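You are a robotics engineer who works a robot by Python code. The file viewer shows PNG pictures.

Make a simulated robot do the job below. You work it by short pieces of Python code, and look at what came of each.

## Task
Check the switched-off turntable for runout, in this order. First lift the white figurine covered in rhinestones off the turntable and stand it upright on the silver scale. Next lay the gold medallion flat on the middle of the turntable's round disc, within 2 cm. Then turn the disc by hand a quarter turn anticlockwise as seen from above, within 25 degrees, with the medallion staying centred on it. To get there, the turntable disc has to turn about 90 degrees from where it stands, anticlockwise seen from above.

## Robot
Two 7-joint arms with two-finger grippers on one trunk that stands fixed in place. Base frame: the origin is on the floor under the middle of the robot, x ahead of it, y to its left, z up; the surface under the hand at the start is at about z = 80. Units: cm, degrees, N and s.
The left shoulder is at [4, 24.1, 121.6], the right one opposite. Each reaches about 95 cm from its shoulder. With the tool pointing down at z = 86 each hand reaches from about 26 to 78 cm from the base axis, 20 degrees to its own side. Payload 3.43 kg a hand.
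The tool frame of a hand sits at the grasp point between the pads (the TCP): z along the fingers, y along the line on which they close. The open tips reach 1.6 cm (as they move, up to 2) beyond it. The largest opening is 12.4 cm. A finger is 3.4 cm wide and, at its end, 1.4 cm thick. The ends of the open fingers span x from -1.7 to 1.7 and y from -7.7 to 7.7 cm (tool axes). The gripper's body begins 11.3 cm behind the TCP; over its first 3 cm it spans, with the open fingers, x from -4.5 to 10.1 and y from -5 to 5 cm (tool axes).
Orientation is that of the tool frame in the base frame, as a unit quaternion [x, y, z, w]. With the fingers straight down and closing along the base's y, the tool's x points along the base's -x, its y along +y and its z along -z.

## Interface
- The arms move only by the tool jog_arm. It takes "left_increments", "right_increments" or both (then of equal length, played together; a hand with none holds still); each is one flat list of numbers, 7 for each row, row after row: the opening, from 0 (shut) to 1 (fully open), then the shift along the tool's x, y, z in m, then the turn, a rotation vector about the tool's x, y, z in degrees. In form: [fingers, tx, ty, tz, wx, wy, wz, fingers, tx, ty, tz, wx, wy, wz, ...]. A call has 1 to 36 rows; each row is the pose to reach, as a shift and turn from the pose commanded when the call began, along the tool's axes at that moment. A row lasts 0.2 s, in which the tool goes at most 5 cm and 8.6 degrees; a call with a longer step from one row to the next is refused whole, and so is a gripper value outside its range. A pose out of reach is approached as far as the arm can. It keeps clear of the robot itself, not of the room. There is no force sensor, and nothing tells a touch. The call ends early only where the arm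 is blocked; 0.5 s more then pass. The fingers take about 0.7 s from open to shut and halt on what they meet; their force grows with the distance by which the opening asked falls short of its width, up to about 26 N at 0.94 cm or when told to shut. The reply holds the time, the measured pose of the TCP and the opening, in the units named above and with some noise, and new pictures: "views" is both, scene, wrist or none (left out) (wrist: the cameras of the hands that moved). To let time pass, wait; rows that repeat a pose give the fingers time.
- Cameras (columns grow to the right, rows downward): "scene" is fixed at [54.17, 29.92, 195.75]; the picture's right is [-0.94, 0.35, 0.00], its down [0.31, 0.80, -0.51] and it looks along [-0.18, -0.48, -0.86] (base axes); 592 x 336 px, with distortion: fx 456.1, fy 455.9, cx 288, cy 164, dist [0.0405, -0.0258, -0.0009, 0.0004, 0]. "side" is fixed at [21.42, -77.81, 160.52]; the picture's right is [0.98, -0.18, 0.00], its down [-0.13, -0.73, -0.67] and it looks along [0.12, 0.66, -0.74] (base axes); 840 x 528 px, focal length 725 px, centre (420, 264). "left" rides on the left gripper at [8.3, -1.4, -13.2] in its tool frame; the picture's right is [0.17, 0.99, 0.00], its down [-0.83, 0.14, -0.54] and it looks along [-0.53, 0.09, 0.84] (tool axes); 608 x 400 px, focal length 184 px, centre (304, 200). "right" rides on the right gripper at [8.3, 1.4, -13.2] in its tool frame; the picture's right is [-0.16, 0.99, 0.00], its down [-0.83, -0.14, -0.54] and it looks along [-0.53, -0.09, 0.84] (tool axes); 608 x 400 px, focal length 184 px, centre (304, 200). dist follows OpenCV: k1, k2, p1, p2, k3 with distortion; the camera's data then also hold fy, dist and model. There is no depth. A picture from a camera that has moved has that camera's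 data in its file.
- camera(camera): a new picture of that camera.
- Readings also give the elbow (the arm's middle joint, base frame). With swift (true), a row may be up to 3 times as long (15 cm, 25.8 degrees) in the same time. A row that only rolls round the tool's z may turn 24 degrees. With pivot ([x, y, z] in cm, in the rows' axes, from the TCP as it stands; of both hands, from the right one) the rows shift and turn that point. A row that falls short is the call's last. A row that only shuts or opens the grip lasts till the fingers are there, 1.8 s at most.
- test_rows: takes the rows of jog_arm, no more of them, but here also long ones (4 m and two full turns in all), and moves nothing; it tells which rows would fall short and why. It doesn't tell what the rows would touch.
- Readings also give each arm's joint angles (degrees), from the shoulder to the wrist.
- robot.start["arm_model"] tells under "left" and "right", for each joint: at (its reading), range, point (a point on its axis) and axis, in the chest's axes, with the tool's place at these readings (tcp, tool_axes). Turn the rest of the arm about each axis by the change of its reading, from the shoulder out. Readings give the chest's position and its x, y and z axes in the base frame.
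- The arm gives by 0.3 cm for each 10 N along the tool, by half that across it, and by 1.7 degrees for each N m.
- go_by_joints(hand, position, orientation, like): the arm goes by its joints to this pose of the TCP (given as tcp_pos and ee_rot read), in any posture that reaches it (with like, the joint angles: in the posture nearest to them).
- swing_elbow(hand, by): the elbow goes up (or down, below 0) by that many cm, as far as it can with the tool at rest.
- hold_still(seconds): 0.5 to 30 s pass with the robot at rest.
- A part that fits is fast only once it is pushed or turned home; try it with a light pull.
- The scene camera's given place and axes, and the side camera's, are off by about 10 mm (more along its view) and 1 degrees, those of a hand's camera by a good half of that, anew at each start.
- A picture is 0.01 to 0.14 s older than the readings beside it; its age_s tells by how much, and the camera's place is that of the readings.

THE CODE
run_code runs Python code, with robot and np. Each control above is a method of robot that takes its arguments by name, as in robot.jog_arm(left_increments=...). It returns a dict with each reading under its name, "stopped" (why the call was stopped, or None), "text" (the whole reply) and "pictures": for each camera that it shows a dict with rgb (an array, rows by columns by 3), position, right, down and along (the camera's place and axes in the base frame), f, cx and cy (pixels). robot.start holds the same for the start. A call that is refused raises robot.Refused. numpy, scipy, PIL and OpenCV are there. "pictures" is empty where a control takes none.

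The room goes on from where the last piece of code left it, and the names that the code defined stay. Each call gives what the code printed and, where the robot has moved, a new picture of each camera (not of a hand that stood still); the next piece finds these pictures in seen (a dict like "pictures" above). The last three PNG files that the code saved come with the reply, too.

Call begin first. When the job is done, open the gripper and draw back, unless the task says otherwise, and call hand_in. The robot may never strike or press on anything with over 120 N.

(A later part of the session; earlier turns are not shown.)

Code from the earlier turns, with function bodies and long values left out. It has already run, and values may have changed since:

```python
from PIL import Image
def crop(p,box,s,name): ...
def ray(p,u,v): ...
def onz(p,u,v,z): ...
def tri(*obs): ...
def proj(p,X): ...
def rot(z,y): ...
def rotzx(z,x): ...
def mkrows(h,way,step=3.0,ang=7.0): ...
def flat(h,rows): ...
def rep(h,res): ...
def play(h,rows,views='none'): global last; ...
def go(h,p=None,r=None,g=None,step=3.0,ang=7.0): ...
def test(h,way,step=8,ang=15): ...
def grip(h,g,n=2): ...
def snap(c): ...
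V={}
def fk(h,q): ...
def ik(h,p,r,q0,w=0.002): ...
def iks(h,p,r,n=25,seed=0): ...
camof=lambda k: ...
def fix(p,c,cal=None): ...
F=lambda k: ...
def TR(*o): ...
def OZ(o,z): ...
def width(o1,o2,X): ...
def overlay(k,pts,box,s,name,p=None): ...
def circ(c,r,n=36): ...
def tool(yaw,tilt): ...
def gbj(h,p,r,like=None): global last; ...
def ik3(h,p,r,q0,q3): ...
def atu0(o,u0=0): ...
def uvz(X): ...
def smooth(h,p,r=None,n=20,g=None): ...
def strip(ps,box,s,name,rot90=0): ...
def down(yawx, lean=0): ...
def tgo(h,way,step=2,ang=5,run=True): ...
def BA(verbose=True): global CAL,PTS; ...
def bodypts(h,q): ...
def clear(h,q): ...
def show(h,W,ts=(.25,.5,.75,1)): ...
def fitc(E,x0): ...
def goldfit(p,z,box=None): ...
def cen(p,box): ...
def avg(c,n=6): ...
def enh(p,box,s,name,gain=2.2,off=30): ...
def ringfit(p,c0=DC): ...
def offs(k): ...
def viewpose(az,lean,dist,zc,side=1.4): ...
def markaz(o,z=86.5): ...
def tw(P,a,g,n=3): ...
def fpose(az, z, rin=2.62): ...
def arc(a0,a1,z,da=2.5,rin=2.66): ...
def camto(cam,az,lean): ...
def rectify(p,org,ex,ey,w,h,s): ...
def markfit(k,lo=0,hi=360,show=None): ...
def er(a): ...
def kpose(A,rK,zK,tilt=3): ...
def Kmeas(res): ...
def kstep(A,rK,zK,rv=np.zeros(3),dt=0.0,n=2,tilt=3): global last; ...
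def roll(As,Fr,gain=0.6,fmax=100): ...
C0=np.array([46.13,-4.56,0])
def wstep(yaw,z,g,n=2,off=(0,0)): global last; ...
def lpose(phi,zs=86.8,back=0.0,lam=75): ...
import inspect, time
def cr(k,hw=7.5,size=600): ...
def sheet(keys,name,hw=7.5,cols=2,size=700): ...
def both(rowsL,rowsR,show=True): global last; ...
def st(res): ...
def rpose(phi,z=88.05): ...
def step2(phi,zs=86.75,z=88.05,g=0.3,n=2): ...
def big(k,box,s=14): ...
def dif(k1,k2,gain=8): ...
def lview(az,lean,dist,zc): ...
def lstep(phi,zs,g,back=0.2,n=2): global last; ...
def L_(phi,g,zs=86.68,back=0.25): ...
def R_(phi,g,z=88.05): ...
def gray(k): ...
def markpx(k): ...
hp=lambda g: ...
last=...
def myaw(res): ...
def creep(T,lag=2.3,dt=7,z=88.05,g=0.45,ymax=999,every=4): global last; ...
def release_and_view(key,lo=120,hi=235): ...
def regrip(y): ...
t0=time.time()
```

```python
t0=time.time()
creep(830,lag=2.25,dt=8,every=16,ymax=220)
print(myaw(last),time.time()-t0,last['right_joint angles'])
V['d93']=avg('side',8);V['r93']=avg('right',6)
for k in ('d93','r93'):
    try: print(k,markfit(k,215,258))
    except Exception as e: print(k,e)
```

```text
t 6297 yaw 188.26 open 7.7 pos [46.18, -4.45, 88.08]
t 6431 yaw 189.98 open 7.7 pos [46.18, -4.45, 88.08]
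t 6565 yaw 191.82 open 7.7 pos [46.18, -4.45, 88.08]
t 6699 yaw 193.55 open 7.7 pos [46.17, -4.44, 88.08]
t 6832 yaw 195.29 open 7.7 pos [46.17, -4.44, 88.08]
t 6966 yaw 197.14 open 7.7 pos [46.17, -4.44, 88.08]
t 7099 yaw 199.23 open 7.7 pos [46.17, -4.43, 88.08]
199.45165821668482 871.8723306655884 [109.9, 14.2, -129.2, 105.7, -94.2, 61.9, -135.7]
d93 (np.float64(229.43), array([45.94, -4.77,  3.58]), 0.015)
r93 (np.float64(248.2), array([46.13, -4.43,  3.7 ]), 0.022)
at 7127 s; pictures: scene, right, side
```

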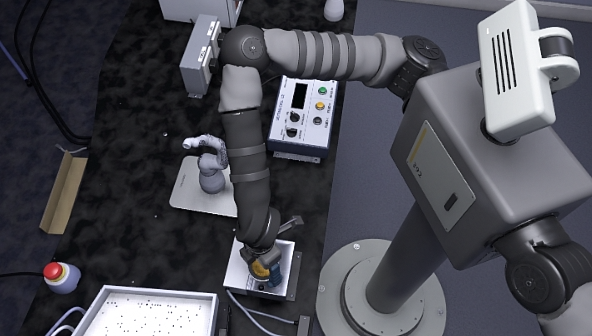

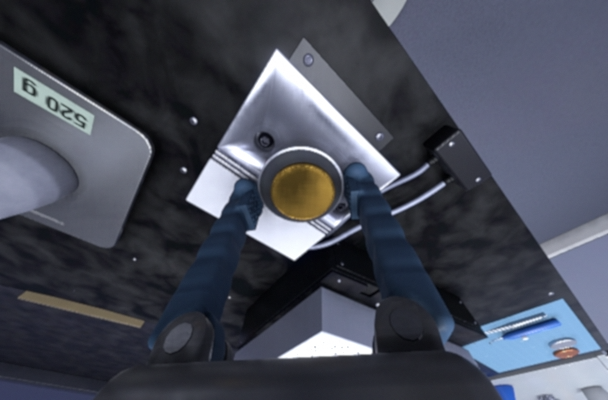

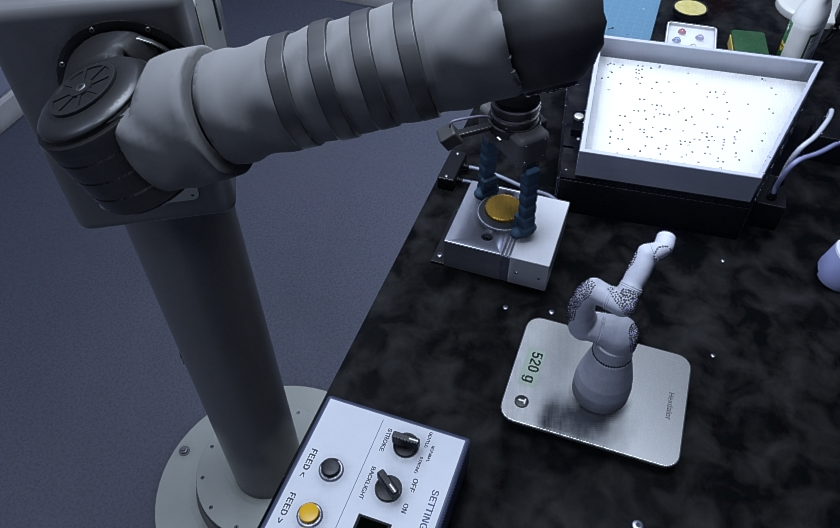

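```python
y=myaw(last)
wstep(y,88.05,0.45);wstep(y,88.05,0.76,3)
tgo('right',[(C0+[0,0,93],down(y,0),0.76)])
pW,rW=viewpose(215,42,10,95.0);print(pW)
q,e=ik('right',pW,rW,np.array(last['right_joint angles']));print(q.round(0),e,fk('right',q)[2][[3,5]].round(0))
if tgo('right',[(C0+[0,0,96],down(205,20),0.9),(pW,rW,None)]):
    V['r94']=avg('right',6);print(markfit('r94',170,270));offs('r94')
    sheet(['r94'],'a.png',hw=7,cols=1,size=1000)
```

```text
yaw 199.5 z 88.05 g 5.58 pos [46.17 -4.43 88.08] e [0.04 0.13 0.03] w [0.23 0.04 0.  ] open 7.7 None
yaw 199.5 z 88.05 g 9.42 pos [46.22 -4.53 87.98] e [ 0.09  0.03 -0.07] w [ 0.25 -0.07 -1.04] open 9.38 None
right t 7129.8 pos [46.28, -4.39, 92.99] err [ 0.15  0.17 -0.01] rerr [ 0.26 -0.19 -1.04] open 9.38 J [114.7, 15.9, -126.5, 107.1, -90.6, 66.4, -138.5] elb [37.37, -31.6, 135.07] stopped None
[51.03 -2.84 90.74]
[  91.   36. -114.  125. -164.   62. -119.] 0.06786317718893449 [[ 35. -43. 121.]
 [ 38. -12. 109.]]
right t 7132.4 pos [50.92, -2.9, 90.79] err [-0.11 -0.06  0.05] rerr [-0.54  0.72 -1.12] open 11.2 J [96.9, 33.2, -120.2, 125.3, -163.4, 60.3, -111.8] elb [36.14, -41.91, 123.89] stopped None
(np.float64(237.21), array([46.08, -4.39,  3.75]), 0.19)
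r94 offset [0.62 0.52] az 40 r 0.81
at 7133 s; pictures: scene, right, side, a.png
```

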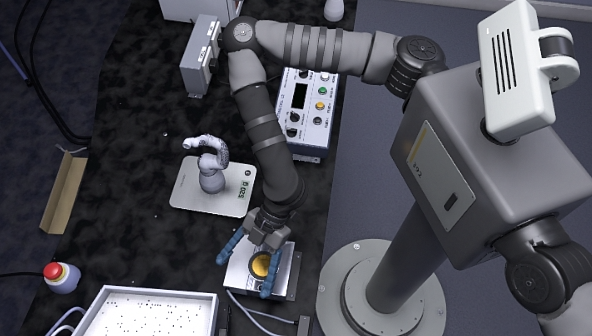

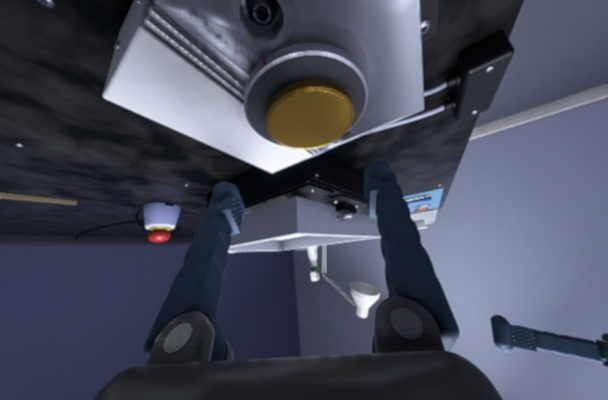

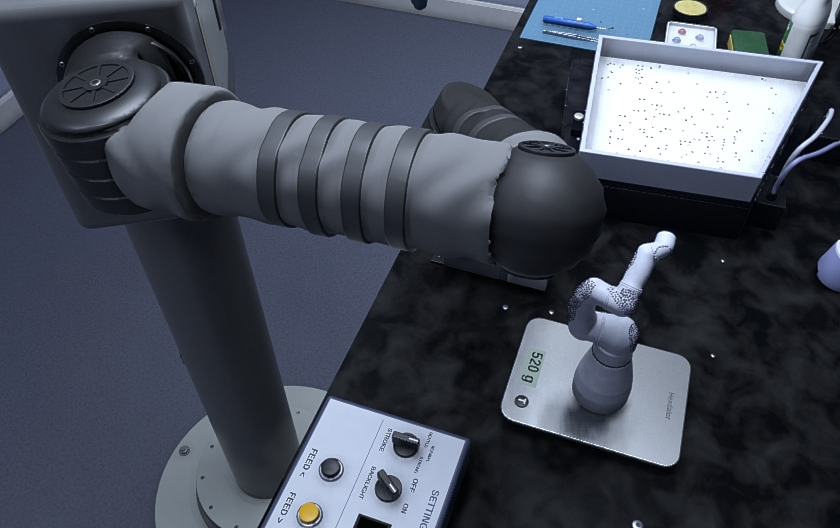

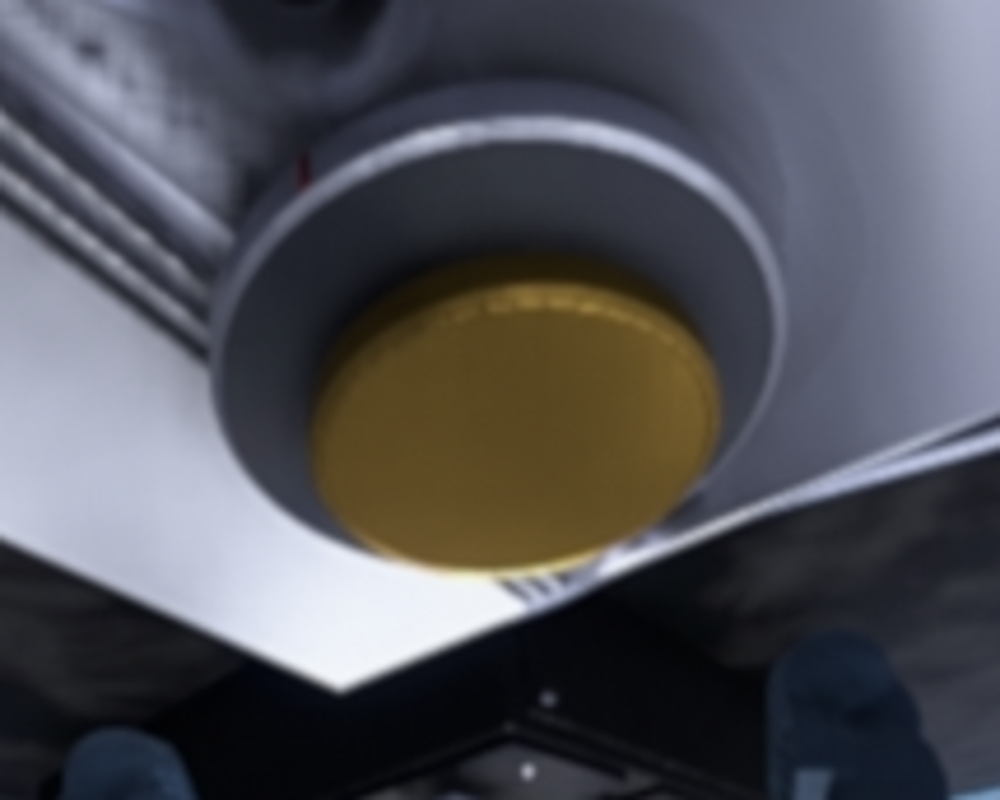

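```python
last=robot.hold_still(seconds=20)
V['r95']=avg('right',6);print(markfit('r95',170,270))
tgo('right',[(C0+[0,0,96],down(205,20),1.0),(C0+[0,0,98],down(170,0),1.0)])
tgo('right',[(C0+[0,0,96],down(90,0),1.0)])
V['r96']=avg('right',6);print(goldfit(F('r96'),87.4,(255,110,350,215)),ringfit(F('r96')))
sheet(['r96'],'a.png',hw=7,cols=1,size=800)
```

```text
(np.float64(237.38), array([46.1 , -4.37,  3.75]), 0.212)
right t 7157.6 pos [46.16, -4.55, 98.19] err [0.03 0.01 0.19] rerr [-0.31  0.37 -1.14] open 12.42 J [108.6, 22.5, -110.4, 107.2, -101.9, 87.0, -114.6] elb [37.6, -35.18, 131.59] stopped None
right t 7161.3 pos [46.13, -4.52, 96.23] err [0.   0.04 0.23] rerr [-0.    0.49 -1.13] open 12.42 J [102.6, 23.6, -106.4, 107.1, -108.4, 90.8, -35.0] elb [38.3, -35.99, 128.28] stopped None
(array([46.07, -4.39,  2.81]), np.float64(0.041770528175045334)) (array([46.11, -4.56,  3.65]), 60, np.float64(0.02428643316938439))
at 7162 s; pictures: scene, right, side, a.png
```

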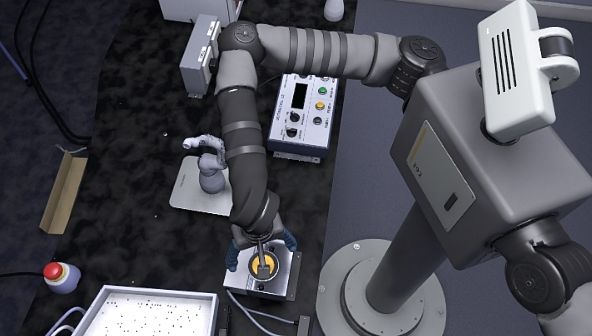

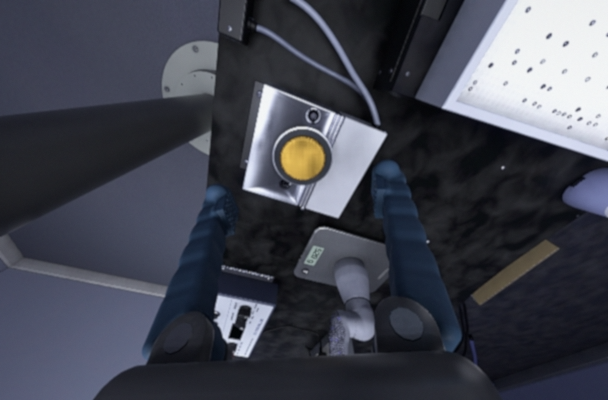

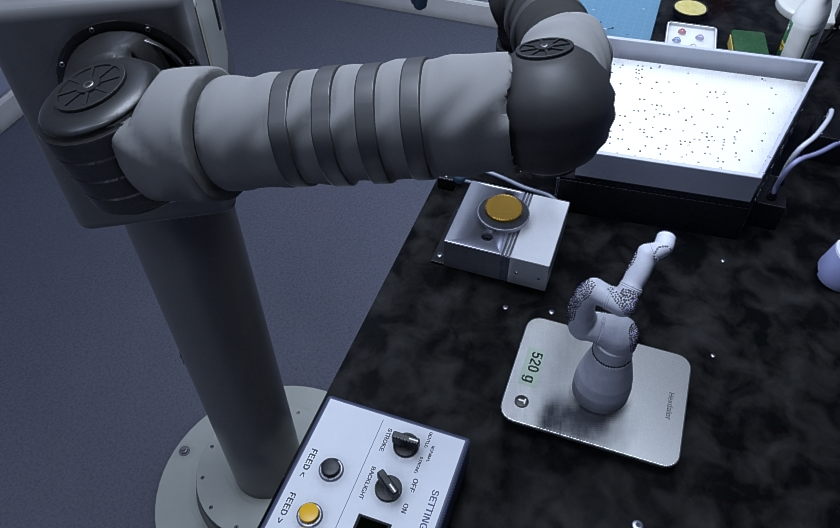

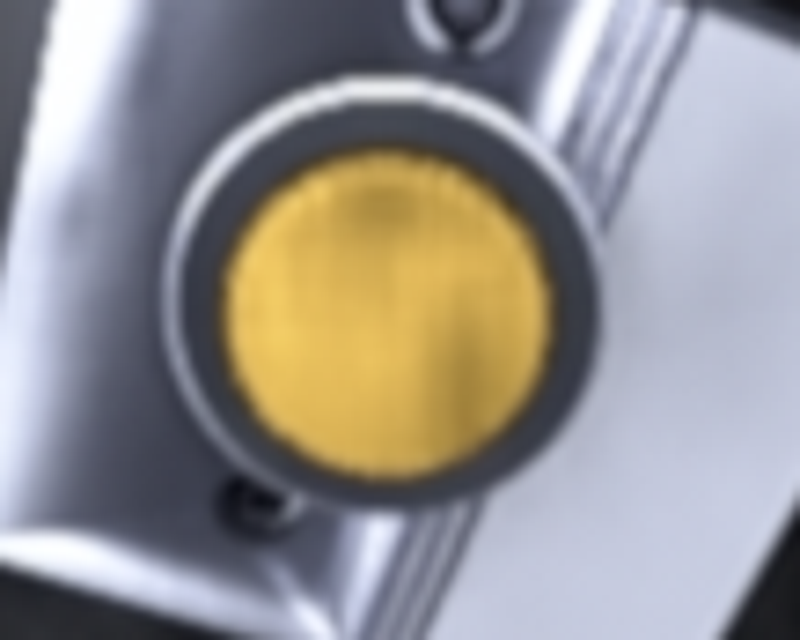

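```python
tgo('right',[(C0+[0,0,104],down(90,0),1.0),(C0+[-2,-5,113],down(90,0),1.0)])
last=robot.hold_still(seconds=2)
V['d97']=avg('side',4);V['s97']=avg('scene',4)
def pair(a,b,name):
    A=np.clip(np.asarray(V[a]['rgb']),0,255).astype(np.uint8);B=np.clip(np.asarray(V[b]['rgb']),0,255).astype(np.uint8)
    Image.fromarray(np.vstack([A,B])).save(name)
pair('D','d97','a.png');pair('S','s97','b.png');print(last['text'])
```

```text
right t 7164.7 pos [44.14, -9.61, 113.37] err [ 0.01 -0.05  0.37] rerr [ 0.16  0.49 -1.13] open 12.42 J [120.5, 31.9, -100.4, 109.0, -97.1, 106.6, -48.6] elb [32.53, -41.01, 137.66] stopped None
time: 7166.7
left_tcp_pos: [45.1, 23.92, 108.08]
left_ee_rot: [0.642, -0.465, 0.493, 0.357]
left_opening: 12.42
left_joint angles: [19.8, 86.8, -30.0, 118.9, -34.5, 47.8, -96.5]
left_elbow: [7.87, 60.73, 119.38]
right_tcp_pos: [44.14, -9.59, 113.35]
right_ee_rot: [0.714, 0.7, -0.003, -0.004]
right_opening: 12.42
right_joint angles: [120.5, 31.8, -100.5, 108.9, -97.1, 106.6, -48.6]
right_elbow: [32.53, -40.68, 137.88]
chest position: [-0.13, 0.01, 121.59]
chest axes: [[1.0, 0.0, 0.0], [0.0, 1.0, 0.0], [0.0, 0.0, 1.0]]
at 7168 s; pictures: scene, right, side, a.png, b.png
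```

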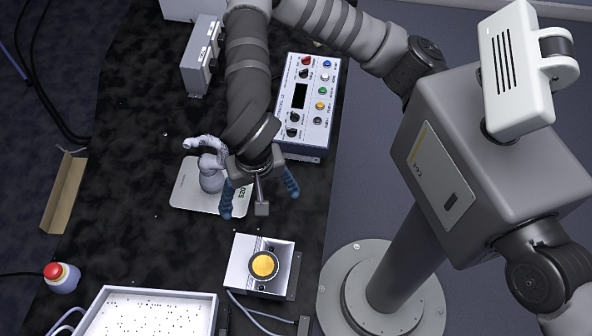

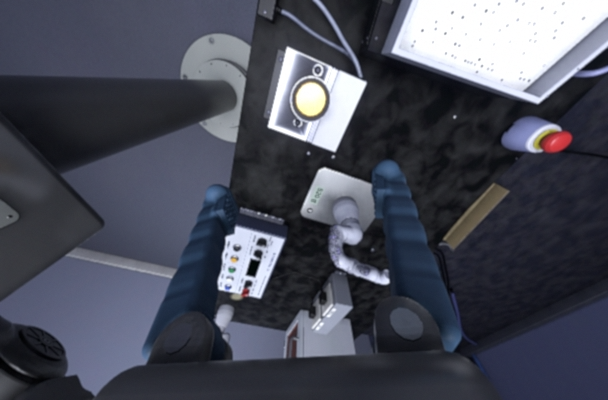

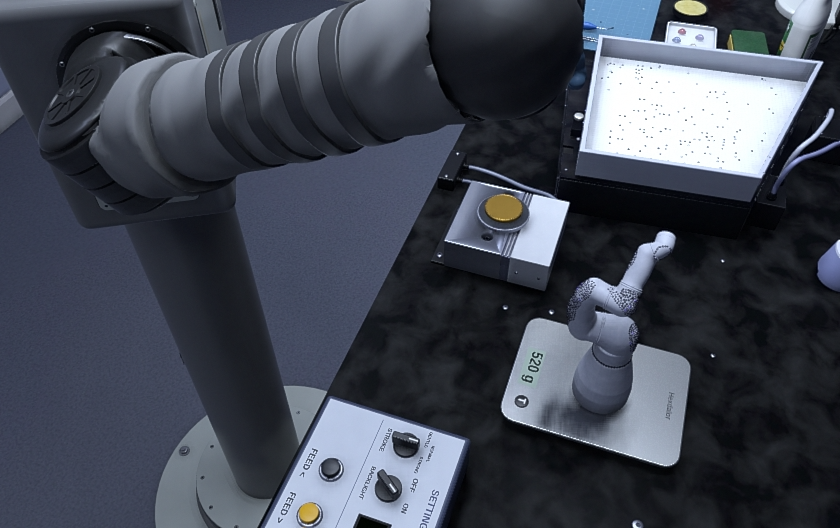

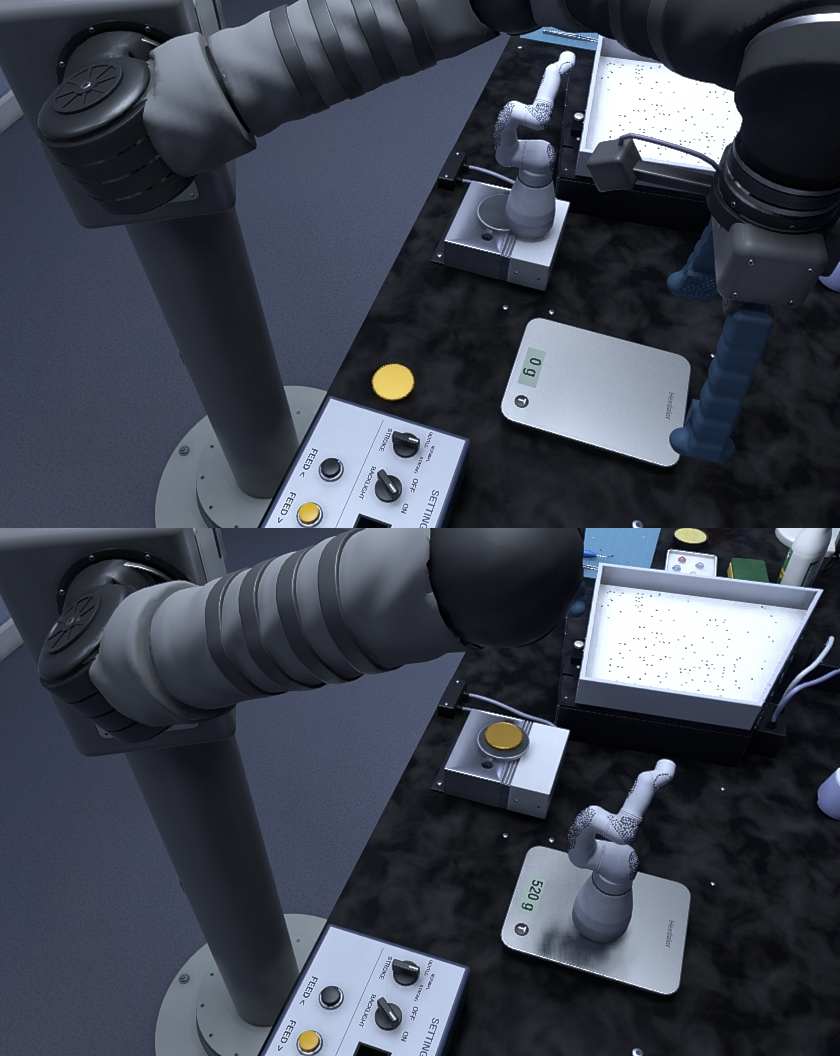

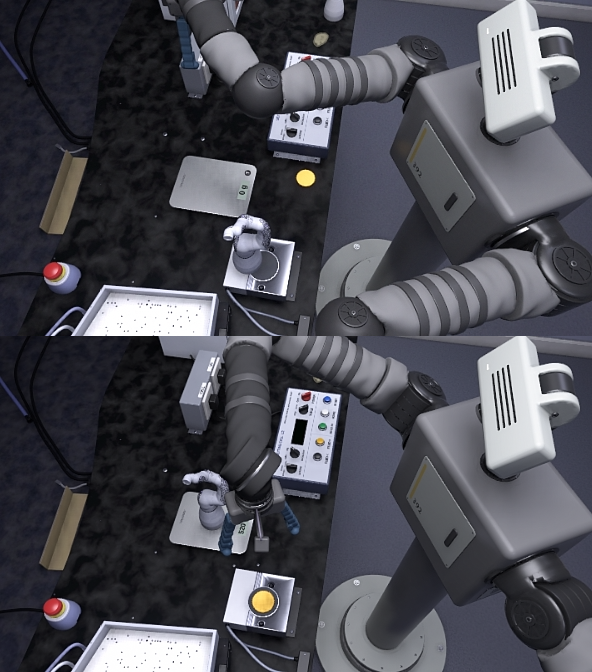

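Request:
hand_in()

```text
Handed in.
```

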